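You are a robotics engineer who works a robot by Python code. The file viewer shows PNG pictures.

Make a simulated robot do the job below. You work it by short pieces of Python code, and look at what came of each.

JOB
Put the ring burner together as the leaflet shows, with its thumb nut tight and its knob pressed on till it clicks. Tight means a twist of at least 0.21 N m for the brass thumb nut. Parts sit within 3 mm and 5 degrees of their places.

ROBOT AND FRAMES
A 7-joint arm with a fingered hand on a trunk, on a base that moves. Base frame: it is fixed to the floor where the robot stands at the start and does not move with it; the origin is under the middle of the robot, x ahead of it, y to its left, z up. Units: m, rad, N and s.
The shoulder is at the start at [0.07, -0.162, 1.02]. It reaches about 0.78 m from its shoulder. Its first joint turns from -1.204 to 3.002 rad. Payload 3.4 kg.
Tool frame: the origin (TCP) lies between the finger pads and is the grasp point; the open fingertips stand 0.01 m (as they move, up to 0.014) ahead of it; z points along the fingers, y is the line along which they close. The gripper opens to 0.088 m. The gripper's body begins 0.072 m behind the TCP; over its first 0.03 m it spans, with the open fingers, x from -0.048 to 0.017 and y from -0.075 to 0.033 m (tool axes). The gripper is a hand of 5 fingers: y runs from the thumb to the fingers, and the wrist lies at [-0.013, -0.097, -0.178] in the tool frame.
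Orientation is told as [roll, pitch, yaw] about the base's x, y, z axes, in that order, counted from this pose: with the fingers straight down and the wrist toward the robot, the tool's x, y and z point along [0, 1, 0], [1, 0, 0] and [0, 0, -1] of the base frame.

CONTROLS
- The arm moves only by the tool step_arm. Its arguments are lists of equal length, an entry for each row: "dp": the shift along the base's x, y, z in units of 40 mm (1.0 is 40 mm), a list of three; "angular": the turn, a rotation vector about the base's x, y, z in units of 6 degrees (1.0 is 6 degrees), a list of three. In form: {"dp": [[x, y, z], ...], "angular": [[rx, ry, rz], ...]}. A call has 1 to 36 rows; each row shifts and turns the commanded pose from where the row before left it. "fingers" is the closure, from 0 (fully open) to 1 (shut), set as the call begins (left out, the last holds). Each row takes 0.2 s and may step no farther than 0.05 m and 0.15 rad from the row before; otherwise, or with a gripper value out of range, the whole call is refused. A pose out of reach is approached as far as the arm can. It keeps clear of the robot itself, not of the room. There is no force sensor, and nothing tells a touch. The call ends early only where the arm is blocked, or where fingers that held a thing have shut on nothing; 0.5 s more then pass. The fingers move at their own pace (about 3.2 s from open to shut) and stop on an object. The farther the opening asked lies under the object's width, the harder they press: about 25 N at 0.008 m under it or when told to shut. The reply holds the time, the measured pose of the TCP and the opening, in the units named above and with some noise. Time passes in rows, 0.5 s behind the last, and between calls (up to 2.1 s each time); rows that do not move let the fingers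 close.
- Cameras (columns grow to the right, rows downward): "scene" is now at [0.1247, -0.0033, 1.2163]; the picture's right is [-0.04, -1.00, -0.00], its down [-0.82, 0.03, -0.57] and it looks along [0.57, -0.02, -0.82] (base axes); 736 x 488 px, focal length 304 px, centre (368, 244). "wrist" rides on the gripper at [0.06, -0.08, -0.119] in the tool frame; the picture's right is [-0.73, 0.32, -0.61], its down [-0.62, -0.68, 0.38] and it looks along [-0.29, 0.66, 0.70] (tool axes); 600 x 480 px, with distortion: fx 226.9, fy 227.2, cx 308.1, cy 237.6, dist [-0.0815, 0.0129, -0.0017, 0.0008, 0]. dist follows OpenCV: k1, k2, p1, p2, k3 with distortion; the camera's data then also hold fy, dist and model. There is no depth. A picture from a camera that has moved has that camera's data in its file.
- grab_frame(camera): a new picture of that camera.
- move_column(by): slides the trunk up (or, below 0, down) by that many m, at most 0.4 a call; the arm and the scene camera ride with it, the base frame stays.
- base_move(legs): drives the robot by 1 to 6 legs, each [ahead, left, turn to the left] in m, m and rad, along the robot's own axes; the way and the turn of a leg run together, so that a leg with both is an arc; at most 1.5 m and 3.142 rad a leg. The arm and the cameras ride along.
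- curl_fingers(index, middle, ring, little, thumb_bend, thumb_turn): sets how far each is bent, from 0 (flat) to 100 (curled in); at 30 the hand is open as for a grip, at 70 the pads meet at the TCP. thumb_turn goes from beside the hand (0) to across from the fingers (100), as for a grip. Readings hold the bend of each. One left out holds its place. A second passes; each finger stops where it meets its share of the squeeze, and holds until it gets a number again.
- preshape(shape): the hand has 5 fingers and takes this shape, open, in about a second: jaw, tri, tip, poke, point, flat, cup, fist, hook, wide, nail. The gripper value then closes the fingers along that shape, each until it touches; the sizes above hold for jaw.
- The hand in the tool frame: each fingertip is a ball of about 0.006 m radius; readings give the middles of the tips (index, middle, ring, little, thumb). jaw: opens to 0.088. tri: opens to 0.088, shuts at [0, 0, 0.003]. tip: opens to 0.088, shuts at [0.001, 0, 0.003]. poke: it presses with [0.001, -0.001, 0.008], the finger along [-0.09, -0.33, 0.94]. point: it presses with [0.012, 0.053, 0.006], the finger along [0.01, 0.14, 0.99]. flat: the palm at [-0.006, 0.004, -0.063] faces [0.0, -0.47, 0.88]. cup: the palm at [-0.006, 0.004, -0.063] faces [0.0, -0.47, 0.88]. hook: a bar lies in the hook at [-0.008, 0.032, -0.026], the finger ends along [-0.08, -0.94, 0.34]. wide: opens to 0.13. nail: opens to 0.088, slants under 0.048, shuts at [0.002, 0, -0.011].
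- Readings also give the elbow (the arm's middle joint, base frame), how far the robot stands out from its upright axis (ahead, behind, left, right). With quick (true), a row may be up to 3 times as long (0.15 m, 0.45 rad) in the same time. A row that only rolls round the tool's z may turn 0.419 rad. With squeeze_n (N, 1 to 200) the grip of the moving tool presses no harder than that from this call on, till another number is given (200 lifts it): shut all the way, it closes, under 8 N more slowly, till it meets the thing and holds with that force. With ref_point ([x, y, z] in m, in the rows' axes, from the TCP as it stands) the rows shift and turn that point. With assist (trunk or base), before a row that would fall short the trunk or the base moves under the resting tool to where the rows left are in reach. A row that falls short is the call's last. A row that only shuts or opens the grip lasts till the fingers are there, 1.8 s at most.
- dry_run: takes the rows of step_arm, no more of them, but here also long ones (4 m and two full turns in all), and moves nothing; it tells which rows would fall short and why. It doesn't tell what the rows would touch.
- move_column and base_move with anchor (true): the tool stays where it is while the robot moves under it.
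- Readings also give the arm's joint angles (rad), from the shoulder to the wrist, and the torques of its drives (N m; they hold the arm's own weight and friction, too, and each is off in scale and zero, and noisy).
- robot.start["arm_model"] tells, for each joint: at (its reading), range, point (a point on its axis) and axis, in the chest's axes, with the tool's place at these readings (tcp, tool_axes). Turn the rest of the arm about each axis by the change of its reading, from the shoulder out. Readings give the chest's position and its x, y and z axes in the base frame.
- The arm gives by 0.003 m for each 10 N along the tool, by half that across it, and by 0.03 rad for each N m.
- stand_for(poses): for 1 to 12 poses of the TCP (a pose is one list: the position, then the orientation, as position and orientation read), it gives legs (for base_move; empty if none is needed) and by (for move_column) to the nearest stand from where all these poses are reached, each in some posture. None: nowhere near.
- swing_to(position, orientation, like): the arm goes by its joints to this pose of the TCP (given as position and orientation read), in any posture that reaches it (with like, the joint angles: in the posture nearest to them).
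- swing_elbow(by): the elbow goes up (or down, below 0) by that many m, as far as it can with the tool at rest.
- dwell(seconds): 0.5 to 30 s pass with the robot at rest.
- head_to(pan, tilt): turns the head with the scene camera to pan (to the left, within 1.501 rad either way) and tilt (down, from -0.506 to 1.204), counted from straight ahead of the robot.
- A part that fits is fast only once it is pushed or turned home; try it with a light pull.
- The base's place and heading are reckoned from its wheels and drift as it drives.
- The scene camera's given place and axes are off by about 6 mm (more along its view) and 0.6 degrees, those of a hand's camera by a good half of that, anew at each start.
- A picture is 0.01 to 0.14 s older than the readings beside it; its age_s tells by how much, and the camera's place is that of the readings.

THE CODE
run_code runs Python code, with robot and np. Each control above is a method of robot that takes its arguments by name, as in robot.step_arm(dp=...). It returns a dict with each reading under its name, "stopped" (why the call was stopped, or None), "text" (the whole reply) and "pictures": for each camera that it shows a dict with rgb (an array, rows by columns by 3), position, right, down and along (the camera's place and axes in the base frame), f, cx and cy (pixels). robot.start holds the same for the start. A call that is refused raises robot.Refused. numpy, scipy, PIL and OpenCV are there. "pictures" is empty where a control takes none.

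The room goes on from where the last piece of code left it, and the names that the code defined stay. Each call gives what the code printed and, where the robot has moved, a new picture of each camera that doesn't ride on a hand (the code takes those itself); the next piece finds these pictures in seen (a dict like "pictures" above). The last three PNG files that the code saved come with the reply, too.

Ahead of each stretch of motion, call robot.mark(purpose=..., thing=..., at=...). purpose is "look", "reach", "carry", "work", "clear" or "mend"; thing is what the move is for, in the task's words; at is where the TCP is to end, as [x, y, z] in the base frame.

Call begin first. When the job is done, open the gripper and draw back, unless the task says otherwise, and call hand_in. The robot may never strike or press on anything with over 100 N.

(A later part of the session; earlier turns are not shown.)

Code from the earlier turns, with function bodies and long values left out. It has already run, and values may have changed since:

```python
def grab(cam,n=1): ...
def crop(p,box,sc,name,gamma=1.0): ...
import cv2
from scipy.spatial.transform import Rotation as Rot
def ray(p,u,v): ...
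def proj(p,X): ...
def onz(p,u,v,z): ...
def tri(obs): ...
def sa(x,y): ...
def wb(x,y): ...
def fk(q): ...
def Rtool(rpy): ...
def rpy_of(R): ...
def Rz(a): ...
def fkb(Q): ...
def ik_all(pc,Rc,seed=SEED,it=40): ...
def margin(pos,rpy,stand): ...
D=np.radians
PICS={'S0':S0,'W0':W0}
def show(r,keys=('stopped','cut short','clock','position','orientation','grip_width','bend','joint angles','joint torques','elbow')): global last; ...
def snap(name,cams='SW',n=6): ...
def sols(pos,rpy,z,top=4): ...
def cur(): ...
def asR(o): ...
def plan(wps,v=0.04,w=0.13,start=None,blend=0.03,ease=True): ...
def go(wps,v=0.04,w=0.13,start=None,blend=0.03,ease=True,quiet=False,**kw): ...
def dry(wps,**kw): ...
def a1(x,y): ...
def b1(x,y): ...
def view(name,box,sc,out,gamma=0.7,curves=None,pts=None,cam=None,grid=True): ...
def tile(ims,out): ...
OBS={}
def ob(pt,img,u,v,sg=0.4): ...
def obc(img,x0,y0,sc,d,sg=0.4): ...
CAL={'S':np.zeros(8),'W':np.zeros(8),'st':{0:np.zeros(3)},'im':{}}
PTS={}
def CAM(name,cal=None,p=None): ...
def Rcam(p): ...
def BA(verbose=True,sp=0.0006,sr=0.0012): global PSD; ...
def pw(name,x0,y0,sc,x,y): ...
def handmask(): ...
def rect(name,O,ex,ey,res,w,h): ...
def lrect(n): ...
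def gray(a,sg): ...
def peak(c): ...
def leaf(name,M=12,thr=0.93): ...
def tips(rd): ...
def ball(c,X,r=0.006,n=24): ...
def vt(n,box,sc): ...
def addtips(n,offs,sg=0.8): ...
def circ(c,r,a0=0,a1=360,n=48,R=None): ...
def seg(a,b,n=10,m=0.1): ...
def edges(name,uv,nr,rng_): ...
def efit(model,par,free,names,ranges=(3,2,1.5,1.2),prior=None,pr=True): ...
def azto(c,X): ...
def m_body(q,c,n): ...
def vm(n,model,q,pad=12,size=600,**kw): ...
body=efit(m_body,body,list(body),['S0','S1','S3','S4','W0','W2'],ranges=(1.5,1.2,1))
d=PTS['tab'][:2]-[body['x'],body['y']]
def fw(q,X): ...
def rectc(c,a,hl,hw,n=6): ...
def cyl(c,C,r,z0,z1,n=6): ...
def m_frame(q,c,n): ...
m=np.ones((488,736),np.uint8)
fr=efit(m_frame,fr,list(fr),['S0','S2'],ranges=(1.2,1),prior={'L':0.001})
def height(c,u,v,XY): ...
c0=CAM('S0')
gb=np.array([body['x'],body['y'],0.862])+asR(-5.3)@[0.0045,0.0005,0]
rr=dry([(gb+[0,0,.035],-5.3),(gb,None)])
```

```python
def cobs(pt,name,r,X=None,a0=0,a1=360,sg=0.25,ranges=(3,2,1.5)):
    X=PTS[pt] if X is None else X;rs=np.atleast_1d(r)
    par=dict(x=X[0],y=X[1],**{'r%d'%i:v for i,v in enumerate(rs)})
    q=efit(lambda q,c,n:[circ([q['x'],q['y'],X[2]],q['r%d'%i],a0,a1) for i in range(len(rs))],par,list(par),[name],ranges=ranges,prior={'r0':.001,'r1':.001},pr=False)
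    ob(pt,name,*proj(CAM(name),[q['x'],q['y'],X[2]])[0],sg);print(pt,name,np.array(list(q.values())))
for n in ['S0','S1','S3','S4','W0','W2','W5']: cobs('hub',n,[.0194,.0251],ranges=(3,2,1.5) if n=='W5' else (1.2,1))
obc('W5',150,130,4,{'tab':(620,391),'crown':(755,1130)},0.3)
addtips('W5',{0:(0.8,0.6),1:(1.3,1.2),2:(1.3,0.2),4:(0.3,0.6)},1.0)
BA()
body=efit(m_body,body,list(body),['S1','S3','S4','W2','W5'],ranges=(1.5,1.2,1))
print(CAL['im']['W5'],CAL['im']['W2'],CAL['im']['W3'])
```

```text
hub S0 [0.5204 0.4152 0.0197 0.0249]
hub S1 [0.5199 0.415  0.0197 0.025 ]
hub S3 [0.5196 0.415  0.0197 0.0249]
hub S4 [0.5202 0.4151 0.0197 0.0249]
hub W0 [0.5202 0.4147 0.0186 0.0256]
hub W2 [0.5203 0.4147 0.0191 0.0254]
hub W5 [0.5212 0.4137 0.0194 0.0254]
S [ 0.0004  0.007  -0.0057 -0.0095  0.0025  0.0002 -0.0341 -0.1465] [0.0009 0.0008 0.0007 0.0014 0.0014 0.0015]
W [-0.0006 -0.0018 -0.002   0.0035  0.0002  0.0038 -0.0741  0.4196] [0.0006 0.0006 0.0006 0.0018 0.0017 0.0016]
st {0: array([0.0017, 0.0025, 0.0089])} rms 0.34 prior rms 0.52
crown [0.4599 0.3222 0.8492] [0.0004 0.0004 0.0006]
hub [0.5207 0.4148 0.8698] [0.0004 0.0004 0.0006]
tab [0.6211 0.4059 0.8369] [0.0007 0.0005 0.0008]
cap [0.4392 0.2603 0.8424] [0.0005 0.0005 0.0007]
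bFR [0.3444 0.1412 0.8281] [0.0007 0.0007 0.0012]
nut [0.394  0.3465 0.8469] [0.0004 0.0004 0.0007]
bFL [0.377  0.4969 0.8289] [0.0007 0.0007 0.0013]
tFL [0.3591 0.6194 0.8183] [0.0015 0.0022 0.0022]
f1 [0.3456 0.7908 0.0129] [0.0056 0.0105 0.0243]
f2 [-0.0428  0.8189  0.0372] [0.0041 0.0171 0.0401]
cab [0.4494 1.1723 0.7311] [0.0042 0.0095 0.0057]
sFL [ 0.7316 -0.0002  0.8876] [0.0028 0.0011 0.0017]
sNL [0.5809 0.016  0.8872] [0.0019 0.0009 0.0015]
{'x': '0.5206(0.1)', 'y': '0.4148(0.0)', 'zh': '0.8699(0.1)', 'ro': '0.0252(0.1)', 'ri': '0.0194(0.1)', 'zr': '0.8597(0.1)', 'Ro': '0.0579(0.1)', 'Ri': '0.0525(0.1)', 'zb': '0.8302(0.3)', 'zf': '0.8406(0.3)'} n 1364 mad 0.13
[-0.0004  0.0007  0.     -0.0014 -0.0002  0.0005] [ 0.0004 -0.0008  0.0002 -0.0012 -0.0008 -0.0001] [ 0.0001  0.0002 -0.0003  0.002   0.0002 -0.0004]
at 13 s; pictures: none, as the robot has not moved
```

```python
ms=[]
for n in ['W0','W1','W2','W3','W5']:
    p=PICS[n];Rt=Rtool(p['rd']['orientation']);ms.append(np.r_[Rt.T@(p['position']-p['rd']['position']),Rot.from_matrix(Rt.T@Rcam(p)).as_rotvec()]);print(n,ms[-1])
MNT_t=np.array(ms)[0,:3];MNT_R=Rot.from_rotvec(np.array(ms)[0,3:]).as_matrix()
def toolpose(n,corr=True):
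    p=PICS[n];R=Rcam(p)@MNT_R.T;o=np.array(p['position'])
    if corr and n in CAL['im']:
        e=CAL['im'][n];o=o+e[:3];R=Rot.from_rotvec(e[3:]).as_matrix()@R
    return o-R@MNT_t,R
gb=np.array([body['x'],body['y'],0.862])+asR(-5.3)@[0.0045,0.0005,0]
r=go([(gb,-5.3)],v=0.012,quiet=True)
Z=lambda n:dict(dp=[[0,0,0]]*n,angular=[[0,0,0]]*n)
r=robot.step_arm(**Z(1),fingers=1.0);show(r);print(last['fingertips'])
snap('6','W')
view('W6',(150,130,450,450),4,'a.png',curves=m_body(body,CAM('W6'),'')+[ball(CAM('W6'),X) for X in tips(last)]+[circ(PTS['tab'],.004)])
```

```text
W0 [ 0.0589 -0.0787 -0.1216 -0.6878  0.7935  2.3709]
W1 [ 0.0599 -0.0806 -0.1189 -0.686   0.7975  2.3763]
W2 [ 0.0608 -0.0801 -0.1195 -0.6836  0.7983  2.3759]
W3 [ 0.0592 -0.0793 -0.1203 -0.6883  0.7949  2.3737]
W5 [ 0.0587 -0.0792 -0.1197 -0.6847  0.7939  2.3768]
  position [0.5203, 0.4186, 0.8643]
  orientation [-0.003, 0.001, -0.093]
  grip_width 0.0631
  joint torques [13.53, -0.07, 2.84, -0.17, -0.28, -0.28, -0.05]
  joints allow a turn about the tool's z of [0.873, -1.396]
  clock 16.6
  position [0.5201, 0.4188, 0.8643]
  orientation [-0.003, 0.001, -0.093]
  grip_width 0.0359
  bend [51.0, 50.0, 56.0, 57.0, 55.0, 100.0]
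  joint angles [1.506, 0.093, -2.238, 1.349, 1.033, -1.241, 2.26]
  joint torques [13.48, 0.5, 2.93, -0.6, -0.24, -0.41, -0.13]
  elbow [0.4533, 0.2089, 1.2039]
  joints allow a turn about the tool's z of [0.873, -1.396]
[[0.0065, 0.0273, 0.0034], [-0.01, 0.0283, 0.003], [-0.022, 0.0219, 0.0006], [-0.036, 0.0219, -0.0107], [0.0012, -0.0264, 0.0021]]
at 17 s; pictures: scene, a.png
```

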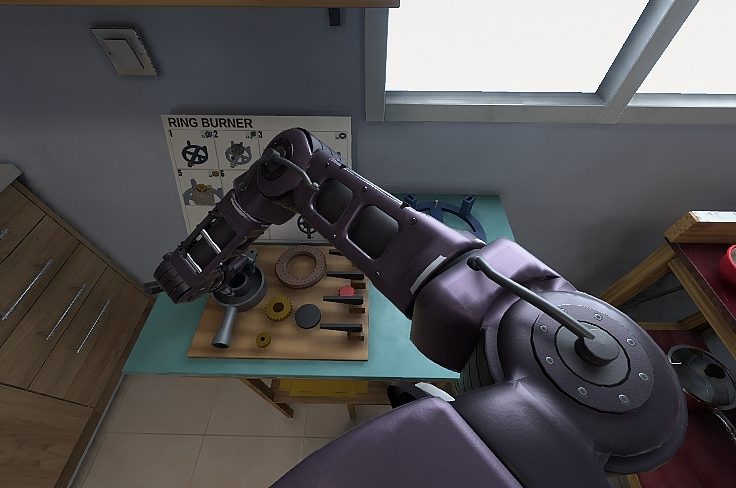

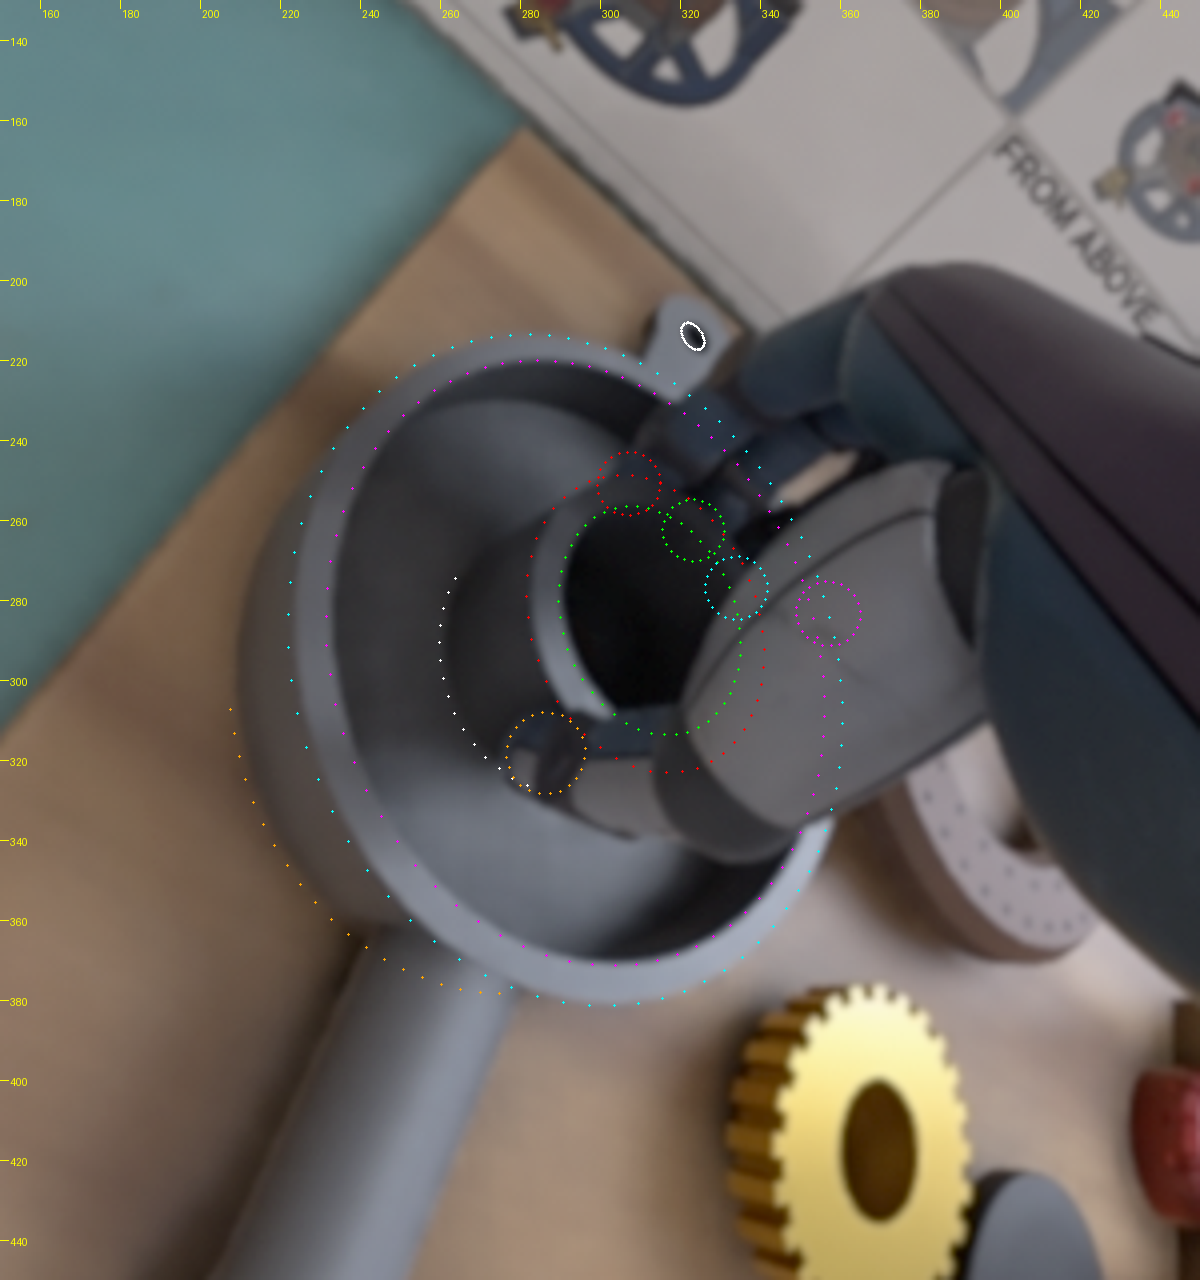

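```python
print('cmd',gb-PICS['W5']['rd']['position'],'cam',PICS['W6']['position']-PICS['W5']['position'],Rot.from_matrix(Rcam(PICS['W6'])@Rcam(PICS['W5']).T).as_rotvec())
p=PICS['W6'];Rt=Rtool(p['rd']['orientation']);ms.append(np.r_[Rt.T@(p['position']-p['rd']['position']),Rot.from_matrix(Rt.T@Rcam(p)).as_rotvec()]);print(ms[-1])
mm=np.mean(ms,0);MNT_t=np.array([0.0598,-0.0798,-0.1194]);MNT_R=Rot.from_rotvec(mm[3:]).as_matrix()
for n in ['W0','W2','W3','W5','W6']: t_,R_=toolpose(n,False);print(n,t_,rpy_of(R_),PICS[n]['rd']['position'],PICS[n]['rd']['orientation'])
print([robot.grab_frame(camera='wrist')['pictures']['wrist']['position'] for i in range(3)])
fr=efit(m_frame,fr,list(fr),['S0','S2'],ranges=(1.2,1),prior={'L':0.001})
pb=np.array([fr['x'],fr['y'],0.867])+asR(-6)@[0.0045,0.0005,0]
wps=[(gb+[0,0,0.085],None),([0.57,0.2,0.96],None),(pb+[0,0,0.085],-6)]
rr=dry(wps,v=0.03)
if 'every row' in rr['text']:
    robot.mark(purpose='carry',thing='burner body',at=pb.round(4).tolist())
    r=go(wps,v=0.03);print(last['fingertips'])
    snap('7')
    view('W7',(100,100,500,480),3,'a.png',curves=m_frame(fr,CAM('W7'),''))
```

```text
cmd [-0.     -0.0006 -0.0347] cam [-0.0011 -0.0004 -0.0334] [ 0.0004 -0.0016  0.001 ]
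[ 0.0592 -0.079  -0.1188 -0.683   0.7967  2.3763]
W0 [0.2073 0.1779 0.9855] [ 0.0004 -0.001   0.0007] [0.2061, 0.179, 0.9831] [0.004, -0.002, -0.002]
W2 [0.4489 0.4122 0.9881] [ 0.0052 -0.0033 -0.0841] [0.449, 0.4109, 0.988] [0.003, -0.002, -0.084]
W3 [0.4491 0.4114 0.9887] [ 0.0006 -0.0021 -0.084 ] [0.4486, 0.4123, 0.9877] [0.003, -0.002, -0.084]
W5 [0.5217 0.4186 0.8969] [-0.0013  0.0026 -0.0941] [0.5215, 0.4198, 0.8967] [-0.002, 0.001, -0.093]
W6 [0.5209 0.4184 0.8636] [-0.0007  0.001  -0.0931] [0.5201, 0.4188, 0.8643] [-0.003, 0.001, -0.093]
[array([0.4471, 0.4854, 0.983 ]), array([0.4471, 0.4854, 0.983 ]), array([0.4471, 0.4854, 0.983 ])]
{'x': '0.6464(0.4)', 'y': '-0.0677(0.1)', 'a': '-0.1059(1.0)', 'z0': '0.8327(0.3)', 'Ro': '0.1196(0.2)', 'Ri': '0.0975(0.2)', 'hw': '0.0155(0.2)', 'hx': '0.0118(0.4)', 'rp': '0.1077(0.1)', 'zp': '0.8887(0.3)', 'sl': '0.0095(0.2)', 'sw': '0.0044(0.2)', 'pl': '0.0142(0.2)', 'pw': '0.0093(0.2)', 'rpin': '0.0070(0.2)', 'rst': '0.0038(0.4)', 'L': '0.1011(1.2)'} n 644 mad 0.13
21 every row is in reach
fingertips at the last pose, as now bent (base frame): [[0.674, -0.06, 0.948], [0.674, -0.076, 0.948], [0.666, -0.089, 0.951], [0.665, -0.102, 0.961], [0.621, -0.06, 0.948]]
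  stopped stopped in row 10: the arm was blocked; the commanded pose is now the measured one
  clock 19.0
  position [0.5511, 0.2857, 0.9539]
  orientation [0.004, -0.007, -0.091]
  grip_width 0.035
  bend [51.0, 50.0, 57.0, 57.0, 55.0, 100.0]
  joint angles [1.847, 0.52, -2.36, 1.955, 0.965, -1.274, 2.335]
  joint torques [14.9, 0.49, 4.71, -0.87, -0.62, -0.72, -0.08]
  elbow [0.496, 0.0842, 1.2976]
  joints allow a turn about the tool's z of [1.222, -1.222]
  stopped in row 10 the arm was blocked; the commanded pose is now the measured one
[[0.0049, 0.0264, 0.003], [-0.009, 0.0283, 0.0041], [-0.0234, 0.0209, 0.0002], [-0.036, 0.0219, -0.0107], [0.0007, -0.027, 0.0036]]
at 19 s; pictures: scene, a.png
```

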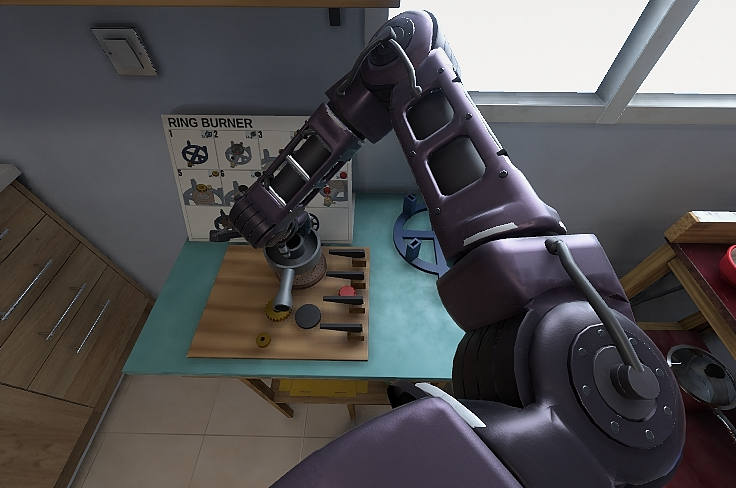

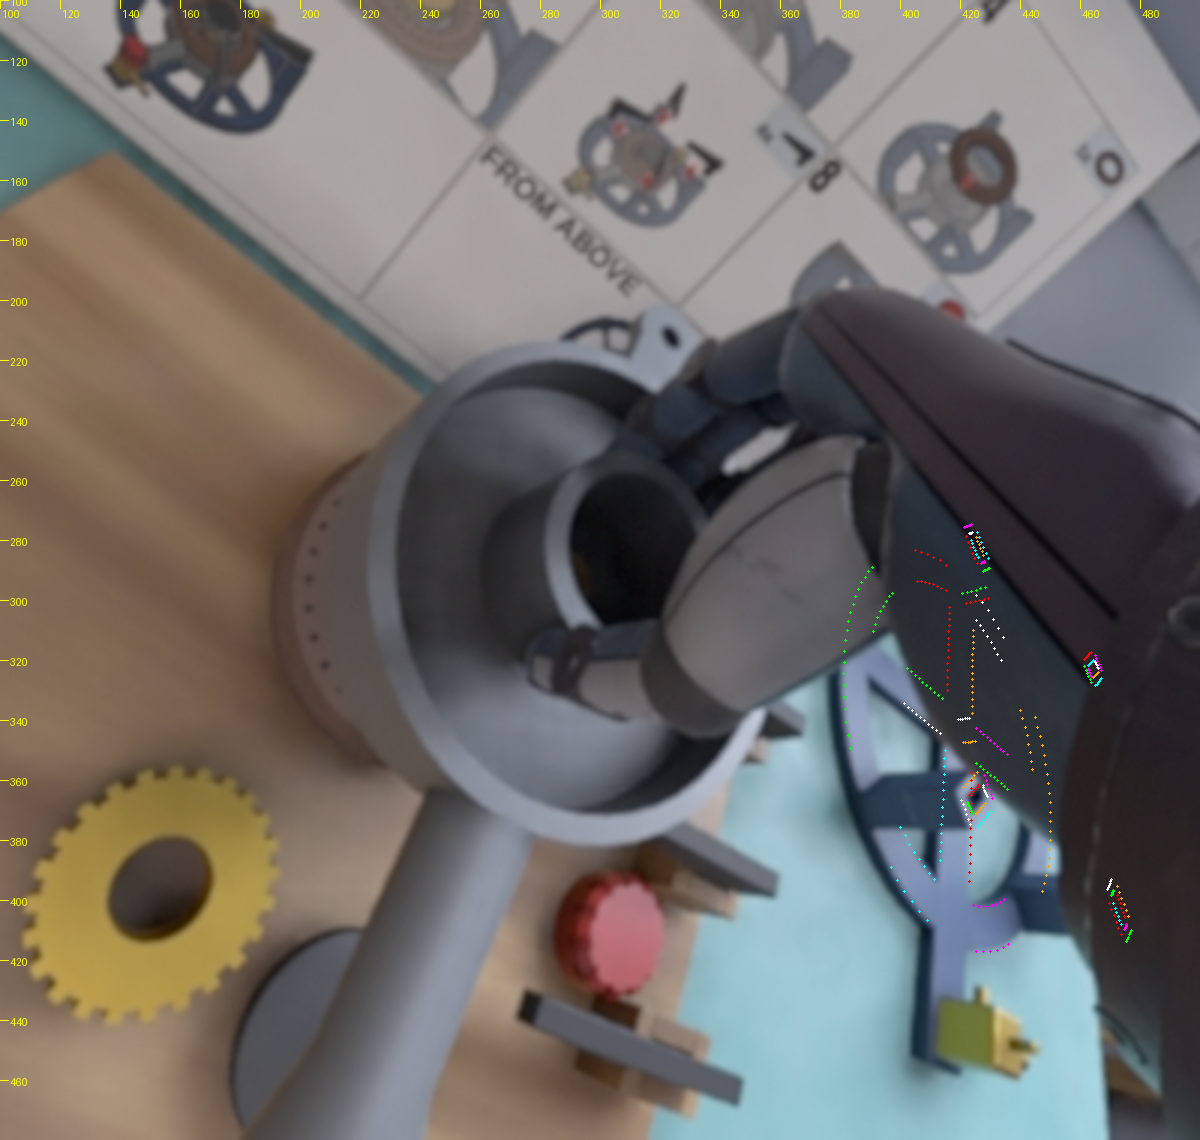

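```python
view('W7',(0,0,600,480),2,'a.png',0.5)
tile([view('W1',(400,0,600,150),4,None,0.5),view('S6',(280,0,440,130),5,None,0.5)],'b.png')
view('S7',(280,0,480,130),6,'c.png',0.5)
print(last['chest position'],PICS['S7']['position'],last['head pan, tilt'])
print(r['text'])
```

```text
Traceback (most recent call last):
  File "code24", line 3, in <module>
    tile([view('W1',(400,0,600,150),4,None,0.5),view('S6',(280,0,440,130),5,None,0.5)],'b.png')
                                                ~~~~^^^^^^^^^^^^^^^^^^^^^^^^^^^^^^^^^
  File "code13", line 4, in view
    p=PICS[name];a=(255*(p['rgb']/255.)**gamma).astype(np.uint8)
      ~~~~^^^^^^
KeyError: 'S6'
at 19 s; pictures: a.png
```

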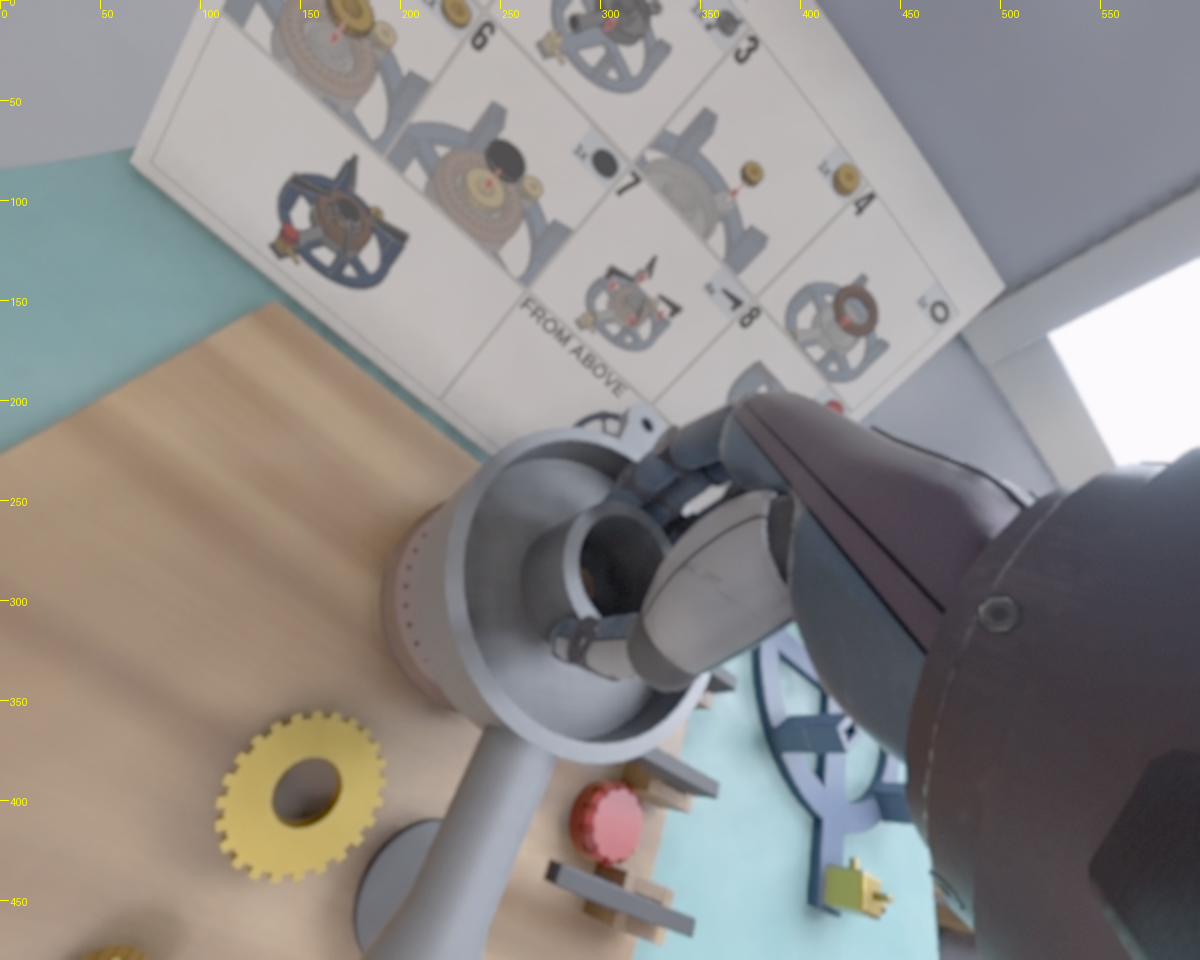

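```python
tile([view('W1',(400,0,600,150),4,None,0.5),view('S5',(280,0,440,130),5,None,0.5)],'b.png')
view('S7',(280,0,480,130),6,'c.png',0.5)
print(last['chest position'],PICS['S7']['position'],last['head pan, tilt'])
print(r['text'])
print('switch',tri([pw('W1',0,0,2,1023,197),pw('S5',0,0,1,124,50)]))
print('bracket bottom',tri([pw('W2',0,0,2,1178,195),pw('S5',0,0,1,335,25)]))
def planeN(n,a,b):
    o,d1=ray(CAM(n),*a);o,d2=ray(CAM(n),*b);N=np.cross(d1,d2);N/=np.linalg.norm(N);return N,N@o
for uv in [(545,3),(598,62)]:
    o,d=ray(CAM('W1'),*uv);print([o+d*(x-o[0])/d[0] for x in(.6,.7,.8,.9)])
for uv in [(260,7),(400,7),(400,0)]:
    o,d=ray(CAM('S5'),*uv);print([o+d*(x-o[0])/d[0] for x in(.6,.7,.8,.9)])
```

```text
[0.0478, 0.1322, 1.2398] [0.1677 0.1551 1.4409] [-0.679, 0.901]
clock: 19.0
position: [0.5511, 0.2857, 0.9539]
orientation: [0.004, -0.007, -0.091]
grip_width: 0.035
shape: jaw
bend: [51.0, 50.0, 57.0, 57.0, 55.0, 100.0]
fingertips: [[0.0049, 0.0264, 0.003], [-0.009, 0.0283, 0.0041], [-0.0234, 0.0209, 0.0002], [-0.036, 0.0219, -0.0107], [0.0007, -0.027, 0.0036]]
joint angles: [1.847, 0.52, -2.36, 1.955, 0.965, -1.274, 2.335]
joint torques: [14.9, 0.49, 4.71, -0.87, -0.62, -0.72, -0.08]
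elbow: [0.496, 0.0842, 1.2976]
joints allow a turn about the tool's z of: [1.222, -1.222]
trunk travel left (down, up): [-0.726, 0.214]
robot x, y, heading: [0.0446, 0.135, 0.605]
stands out: [0.546, 0.261, 0.261, 0.371]
chest position: [0.0478, 0.1322, 1.2398]
chest axes: [[0.8217, 0.5699, -0.0015], [-0.5699, 0.8217, 0.0006], [0.0015, 0.0004, 1.0]]
head pan, tilt: [-0.679, 0.901]
stopped in row 10: the arm was blocked; the commanded pose is now the measured one
switch (array([0.872 , 0.5909, 1.1961]), [0.0, 0.0])
bracket bottom (array([0.8391, 0.167 , 1.2407]), [0.001, 0.001])
[array([0.6   , 0.6356, 1.2667]), array([0.7   , 0.6755, 1.2941]), array([0.8   , 0.7154, 1.3216]), array([0.9   , 0.7552, 1.349 ])]
[array([0.6   , 0.5022, 1.2711]), array([0.7   , 0.5194, 1.2993]), array([0.8   , 0.5366, 1.3275]), array([0.9   , 0.5537, 1.3557])]
[array([0.6   , 0.2475, 1.3299]), array([0.7   , 0.2685, 1.3048]), array([0.8   , 0.2895, 1.2796]), array([0.9   , 0.3105, 1.2544])]
[array([0.6   , 0.0836, 1.3272]), array([0.7   , 0.0675, 1.3014]), array([0.8   , 0.0514, 1.2756]), array([0.9   , 0.0353, 1.2498])]
[array([0.6   , 0.0842, 1.3339]), array([0.7   , 0.0682, 1.3097]), array([0.8   , 0.0522, 1.2854]), array([0.9   , 0.0362, 1.2611])]
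at 19 s; pictures: b.png, c.png
```

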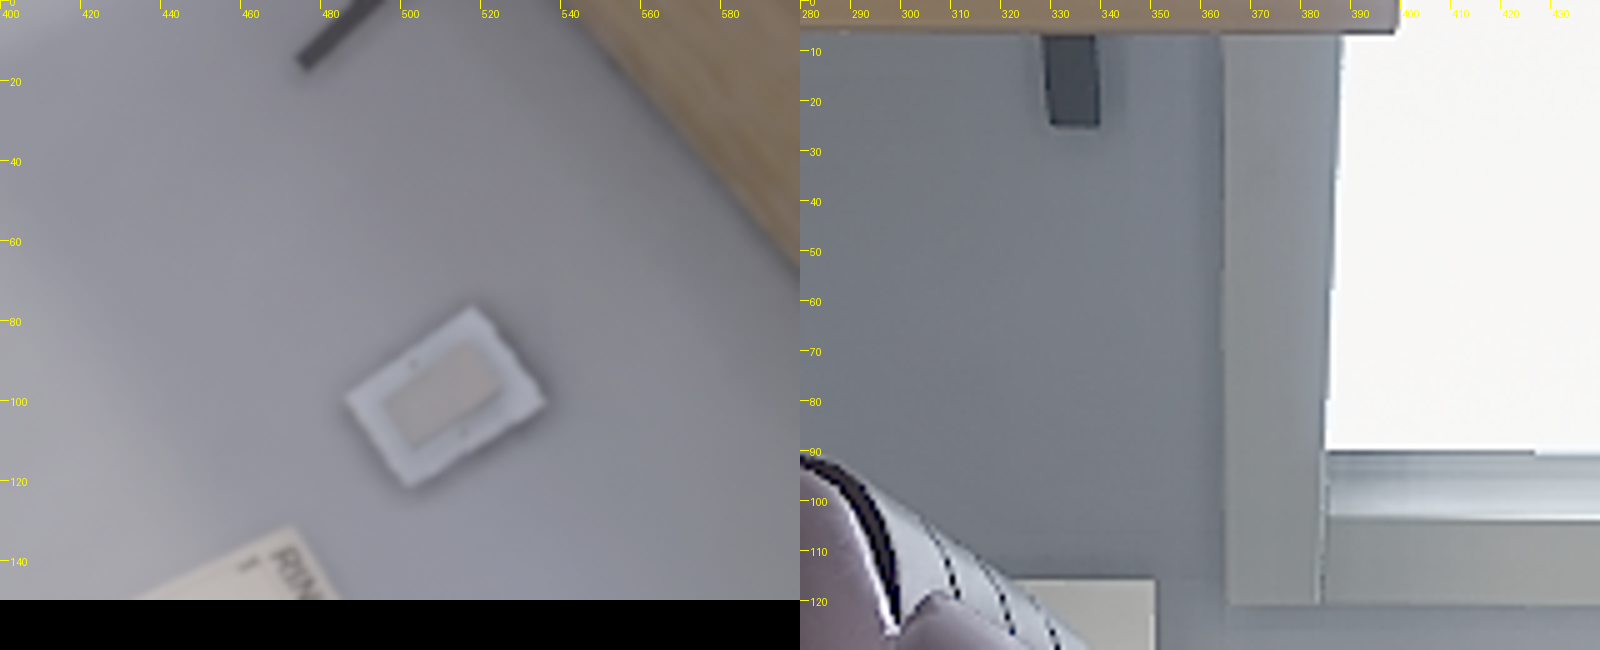

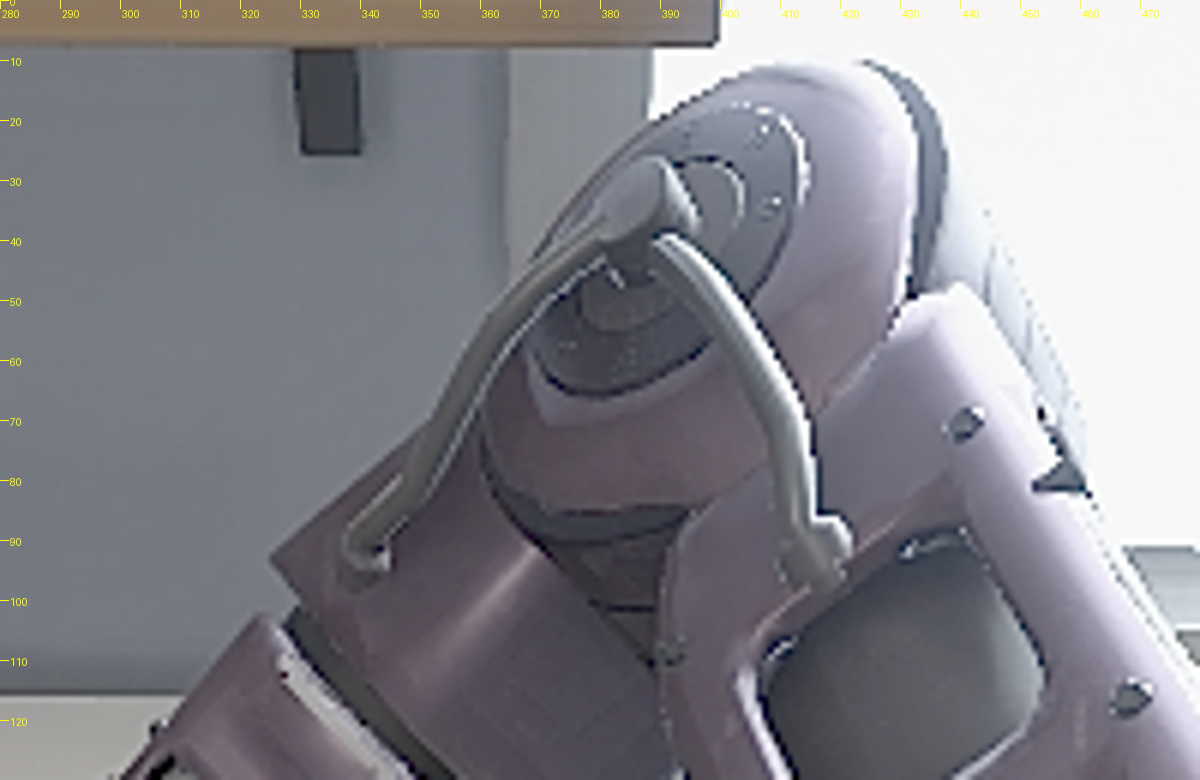

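```python
robot.mark(purpose='mend',thing='burner body',at=last['position'])
r=robot.move_column(by=-0.09,anchor=True);show(r);print(last['chest position'])
snap('8')
rr=dry([(pb+[0,0,0.085],-6)],v=0.03)
```

```text
clock 20.9
  position [0.5502, 0.2847, 0.9542]
  orientation [0.004, -0.007, -0.093]
  grip_width 0.035
  bend [51.0, 50.0, 57.0, 57.0, 55.0, 100.0]
  joint angles [2.063, 0.576, -2.285, 2.026, 1.169, -1.344, 2.183]
  joint torques [13.24, -1.07, 5.33, -1.64, -0.76, -0.67, -0.07]
  elbow [0.4829, 0.0563, 1.2631]
[0.0487, 0.1304, 1.1502]
14 every row is in reach
fingertips at the last pose, as now bent (base frame): [[0.674, -0.06, 0.948], [0.675, -0.074, 0.947], [0.666, -0.087, 0.951], [0.666, -0.1, 0.961], [0.621, -0.058, 0.948]]
at 21 s; pictures: scene
```

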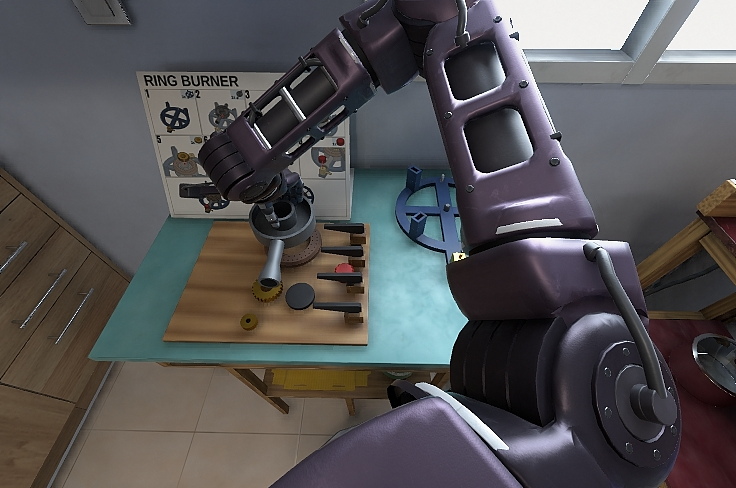

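```python
robot.mark(purpose='carry',thing='burner body',at=pb.round(4).tolist())
r=go([(pb+[0,0.01,0.085],-6),(pb+[0,0,0.05],-6)],v=0.03,blend=0.02);print(last['fingertips'])
snap('9')
for n in ['W6','W7','S7','W8','S8','W9','S9']: leaf(n)
BA(False)
for n in CAL['im']: print(n,CAL['im'][n])
view('W9',(100,100,500,480),3,'a.png',curves=m_frame(fr,CAM('W9'),''))
view('S9',(370,140,540,300),6,'b.png',curves=m_frame(fr,CAM('S9'),''))
```

```text
clock 25.0
  position [0.647, -0.0633, 0.9162]
  orientation [-0.003, -0.004, -0.1]
  grip_width 0.0349
  bend [51.0, 50.0, 56.0, 57.0, 55.0, 100.0]
  joint angles [1.983, 1.775, -2.1, 1.948, 0.89, -1.119, 1.059]
  joint torques [5.57, -6.09, 7.2, 1.12, -0.64, 0.57, -0.04]
  elbow [0.347, -0.2303, 1.1191]
  joints allow a turn about the tool's z of [0.349, -1.92]
[[0.0049, 0.0264, 0.003], [-0.0088, 0.0281, 0.0026], [-0.0234, 0.0209, 0.0002], [-0.036, 0.0219, -0.0107], [-0.0001, -0.0264, 0.0035]]
W6 [('1', 0.99), ('3', 1.0), ('7', 0.99), ('8', 0.99), ('12', 1.0), ('13', 0.94), ('16', 1.0), ('17', 0.99)]
W7 [('1', 0.99), ('2', 0.99), ('3', 1.0), ('7', 0.99), ('8', 0.99), ('9', 0.97), ('12', 1.0), ('16', 0.99), ('17', 0.98)]
S7 [('4', 1.0), ('6', 0.99), ('10', 1.0), ('11', 1.0), ('14', 0.99), ('15', 0.99)]
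W8 [('1', 0.99), ('2', 0.99), ('3', 1.0), ('7', 0.99), ('8', 0.99), ('9', 0.97), ('12', 1.0), ('16', 0.99), ('17', 0.99)]
S8 [('4', 0.97), ('5', 0.95), ('10', 1.0), ('14', 0.99), ('15', 0.99)]
W9 []
S9 [('0', 1.0), ('1', 1.0), ('2', 0.99), ('3', 1.0), ('4', 1.0), ('5', 1.0), ('6', 1.0), ('7', 1.0), ('8', 0.99), ('9', 0.99), ('10', 0.99), ('11', 1.0), ('12', 0.99), ('13', 0.93), ('14', 0.99), ('15', 0.99), ('16', 0.99), ('17', 0.99)]
S [ 0.0004  0.007  -0.0058 -0.0102  0.0026  0.001   0.0888 -0.1778] [0.0008 0.0007 0.0006 0.0013 0.0012 0.0013]
W [-0.0005 -0.0022 -0.0021  0.0028  0.0003  0.0043 -0.0474  0.3885] [0.0004 0.0005 0.0006 0.0017 0.0014 0.0014]
st {0: array([0.0016, 0.0018, 0.0098])} rms 0.4 prior rms 0.64
S0 [ 0.0001 -0.0002  0.0003 -0.0003 -0.0005 -0.0001]
S1 [ 0.0001 -0.      0.0001  0.     -0.0002 -0.    ]
S2 [ 0.0001 -0.0001 -0.0001 -0.0001 -0.0002 -0.0002]
S3 [ 0.     -0.0001  0.0003 -0.     -0.0005  0.0004]
S4 [ 0.0001 -0.     -0.0001 -0.0003 -0.0004  0.0003]
S5 [-0.0002 -0.     -0.0003 -0.0005  0.0009  0.0002]
S7 [ 0.0001  0.      0.     -0.0001 -0.0002  0.0001]
S8 [ 0.0003  0.0001  0.     -0.0012 -0.0006  0.0008]
S9 [-0.0006  0.0004 -0.0003  0.003   0.0016 -0.0015]
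W0 [-0.0001  0.0002 -0.      0.0013  0.0005  0.0001]
W1 [ 0.0001 -0.     -0.     -0.0001  0.0003 -0.    ]
W2 [ 0.0003 -0.0009 -0.     -0.0012 -0.0004 -0.0003]
W3 [ 0.0001  0.0001 -0.0005  0.002   0.0006 -0.0006]
W5 [-0.0006  0.0006 -0.0003 -0.0014  0.      0.0002]
W6 [-0.0007  0.0006 -0.0003 -0.0004  0.0001  0.0003]
W7 [ 0.001  -0.0001  0.0004  0.0009 -0.0005 -0.0001]
W8 [ 0.     -0.0002  0.0008 -0.001  -0.0008  0.0002]
at 25 s; pictures: scene, a.png, b.png
```

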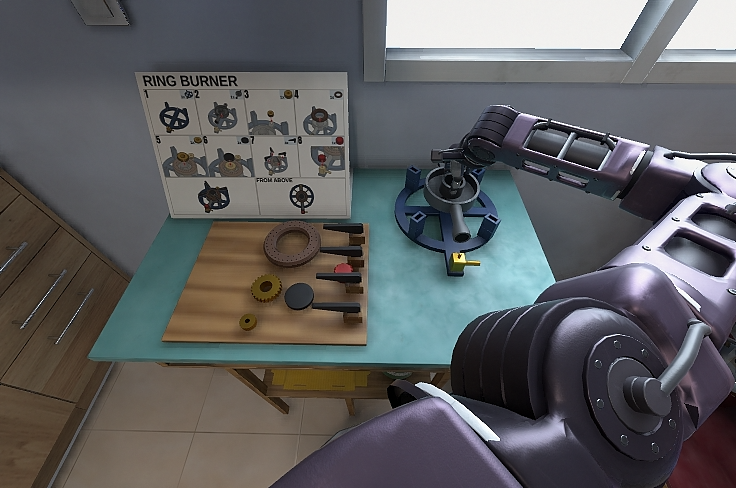

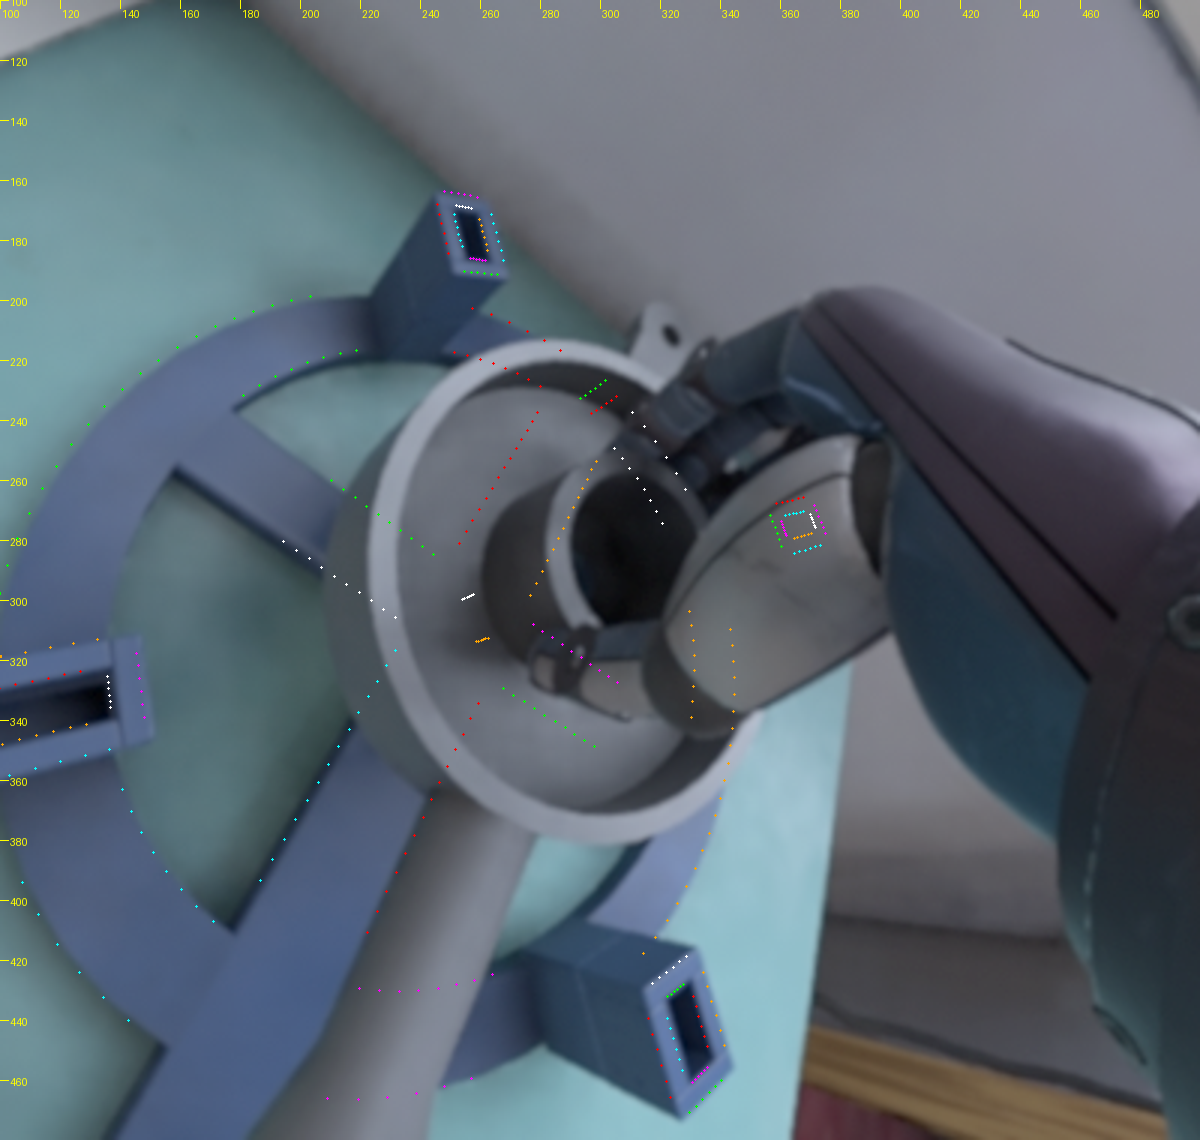

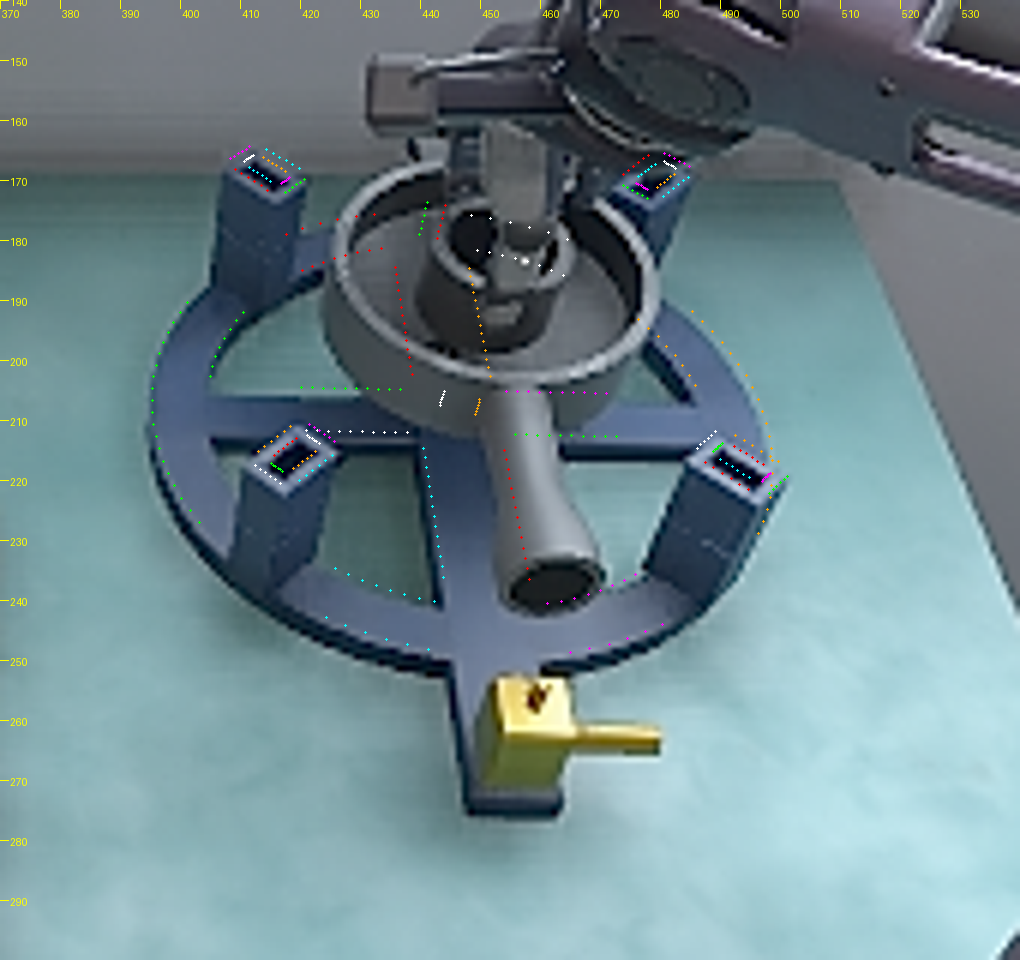

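```python
SK={'sFL':0,'sNL':1,'sNR':2,'sFR':3}
def sock(k,q=None):
    q=q or fr;a=D(45+90*SK[k]);return fw(q,[q['rp']*np.cos(a),q['rp']*np.sin(a),q['zp']]),a+q['a']
def sobs(k,name,uv=None,ranges=(2,1.5,1)):
    X,a=sock(k)
    if uv is not None: X=onz(CAM(name),*uv,X[2])
    par=dict(x=X[0],y=X[1],sl=fr['sl'],sw=fr['sw'],pl=fr['pl'],pw=fr['pw'])
    q=efit(lambda q,c,n:rectc([q['x'],q['y'],X[2]],a,q['sl'],q['sw'],10)+rectc([q['x'],q['y'],X[2]],a,q['pl'],q['pw'],6),par,list(par),[name],ranges=ranges,prior={k:.001 for k in('sl','sw','pl','pw')},pr=False)
    ob(k,name,*proj(CAM(name),[q['x'],q['y'],X[2]])[0],0.25);print(k,name,np.array(list(q.values())))
for k,(x,y) in {'sFL':(471,235),'sNR':(692,1036)}.items(): sobs(k,'W9',(100+x/3,100+y/3),(3,2,1.5))
sobs('sNL','W9',None,(4,3,2))
for k,(x,y) in {'sFL':(266,175),'sNL':(293,461),'sNR':(738,476)}.items(): sobs(k,'S9',(370+x/6,140+y/6),(1.2,1))
for k in SK:
    for n in ('S0','S2'):
        if n in OBS[k]: sobs(k,n,OBS[k][n][:2],(1.2,1))
for n in ['S7','S8','S9']:
    cobs('cap',n,.026,a0=-100,a1=100,ranges=(1.5,1),sg=.4)
for n in ['S0','S1','S3','S4','W0','W5','W6','W7','W8','S9']: cobs('crown',n,.011,ranges=(2,1.5,1))
BA(sp=.0007,sr=.002)
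def polymask(name,*polys,hand=True):
    m=handmask() if name[0]=='W' and hand else np.ones(PICS[name]['rgb'].shape[:2],np.uint8)
    for P in polys: cv2.fillPoly(m,[np.array(P,np.int32)],0)
    PICS[name]['mask']=m
def hull(name,X,g=3):
    uv=proj(CAM(name),X);uv=np.concatenate([uv+o for o in [(g,g),(g,-g),(-g,g),(-g,-g)]]);return cv2.convexHull(uv.astype(np.int32))[:,0]
polymask('W9',[(205,300),(212,265),(235,228),(275,208),(340,205),(360,340),(330,378),(282,388),(255,430),(248,480),(175,480),(238,368),(214,342)])
polymask('S9',[(421,185),(430,165),(470,160),(483,185),(474,208),(463,214),(473,236),(466,244),(451,243),(448,214),(428,205)])
fr=efit(m_frame,fr,list(fr),['S0','S2','S9','W9'],ranges=(3,2,1.2,1),prior={'L':0.001})
view('W9',(50,100,450,480),3,'a.png',curves=m_frame(fr,CAM('W9'),''))
print(CAL['im']['W9'],CAL['im']['S9'])
```

```text
sFL W9 [ 0.7294 -0.0009  0.009   0.0041  0.0143  0.0093]
sNR W9 [ 0.5631 -0.1361  0.0092  0.0042  0.0145  0.0093]
sNL W9 [0.5791 0.0149 0.0094 0.0045 0.0143 0.0093]
sFL S9 [0.7259 0.0018 0.0091 0.0042 0.0146 0.0094]
sNL S9 [0.5758 0.018  0.0094 0.0044 0.0142 0.0093]
sNR S9 [ 0.5591 -0.1325  0.0093  0.0044  0.0139  0.0092]
sFL S0 [ 0.7289 -0.0006  0.0092  0.0043  0.0143  0.0094]
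sFL S2 [ 0.7298 -0.      0.0097  0.0043  0.0145  0.0094]
sNL S0 [0.5783 0.0156 0.0095 0.0044 0.014  0.0095]
sNL S2 [0.5785 0.0162 0.0095 0.0045 0.0142 0.0095]
sNR S0 [ 0.5623 -0.1356  0.0093  0.0044  0.0141  0.0092]
sFR S0 [ 0.7132 -0.1517  0.0094  0.0043  0.0146  0.0093]
cap S7 [0.4394 0.2602 0.0273]
cap S8 [0.4396 0.2599 0.0275]
cap S9 [0.4377 0.2618 0.0274]
crown S0 [0.4595 0.3217 0.0117]
crown S1 [0.4593 0.322  0.0117]
crown S3 [0.4593 0.322  0.0117]
crown S4 [0.4597 0.322  0.0115]
crown W0 [0.4596 0.3215 0.011 ]
crown W5 [0.4598 0.3219 0.0113]
crown W6 [0.46   0.3222 0.0114]
crown W7 [0.4599 0.322  0.0116]
crown W8 [0.4599 0.322  0.0116]
crown S9 [0.4583 0.3235 0.0116]
S [ 0.0005  0.0068 -0.0059 -0.0099  0.003   0.0003  0.1169 -0.2082] [0.0008 0.0008 0.0006 0.0015 0.0013 0.0014]
W [-0.0008 -0.0023 -0.0023  0.002   0.0013  0.004  -0.0536  0.5181] [0.0005 0.0005 0.0006 0.0017 0.0015 0.0015]
st {0: array([0.0014, 0.0023, 0.009 ])} rms 0.52 prior rms 0.51
  out S9 _L5 [-0.08    0.4823]
crown [0.4598 0.3219 0.849 ] [0.0004 0.0004 0.0005]
hub [0.5208 0.4146 0.8696] [0.0004 0.0004 0.0005]
tab [0.6211 0.4056 0.8368] [0.0007 0.0005 0.0007]
cap [0.4391 0.26   0.8424] [0.0005 0.0005 0.0007]
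bFR [0.3441 0.1409 0.8283] [0.0007 0.0006 0.0011]
nut [0.394  0.3463 0.8468] [0.0004 0.0004 0.0007]
bFL [0.3771 0.4969 0.8286] [0.0006 0.0007 0.0013]
tFL [0.3591 0.6192 0.8183] [0.0015 0.0022 0.0022]
f1 [0.3452 0.7897 0.0138] [0.0055 0.0105 0.0242]
f2 [-0.0429  0.8185  0.0371] [0.0041 0.0171 0.0403]
cab [0.4493 1.1712 0.731 ] [0.0042 0.0095 0.0057]
sFL [0.7282 0.0001 0.8894] [0.0015 0.0008 0.0012]
sNL [0.5787 0.0159 0.8884] [0.0007 0.0006 0.0008]
sNR [ 0.5627 -0.1354  0.8882] [0.0008 0.0009 0.001 ]
{'x': '0.6460(0.1)', 'y': '-0.0678(0.1)', 'a': '-0.1074(0.6)', 'z0': '0.8325(0.1)', 'Ro': '0.1194(0.1)', 'Ri': '0.0973(0.1)', 'hw': '0.0150(0.1)', 'hx': '0.0114(0.2)', 'rp': '0.1073(0.1)', 'zp': '0.8885(0.1)', 'sl': '0.0094(0.1)', 'sw': '0.0044(0.1)', 'pl': '0.0142(0.1)', 'pw': '0.0093(0.1)', 'rpin': '0.0068(0.2)', 'rst': '0.0035(0.4)', 'L': '0.1012(1.1)'} n 1137 mad 0.24
[-0.0002  0.0006 -0.0002  0.0011  0.0001 -0.0002] [-0.0003 -0.0003  0.0001  0.0022  0.0018  0.    ]
at 25 s; pictures: a.png
```

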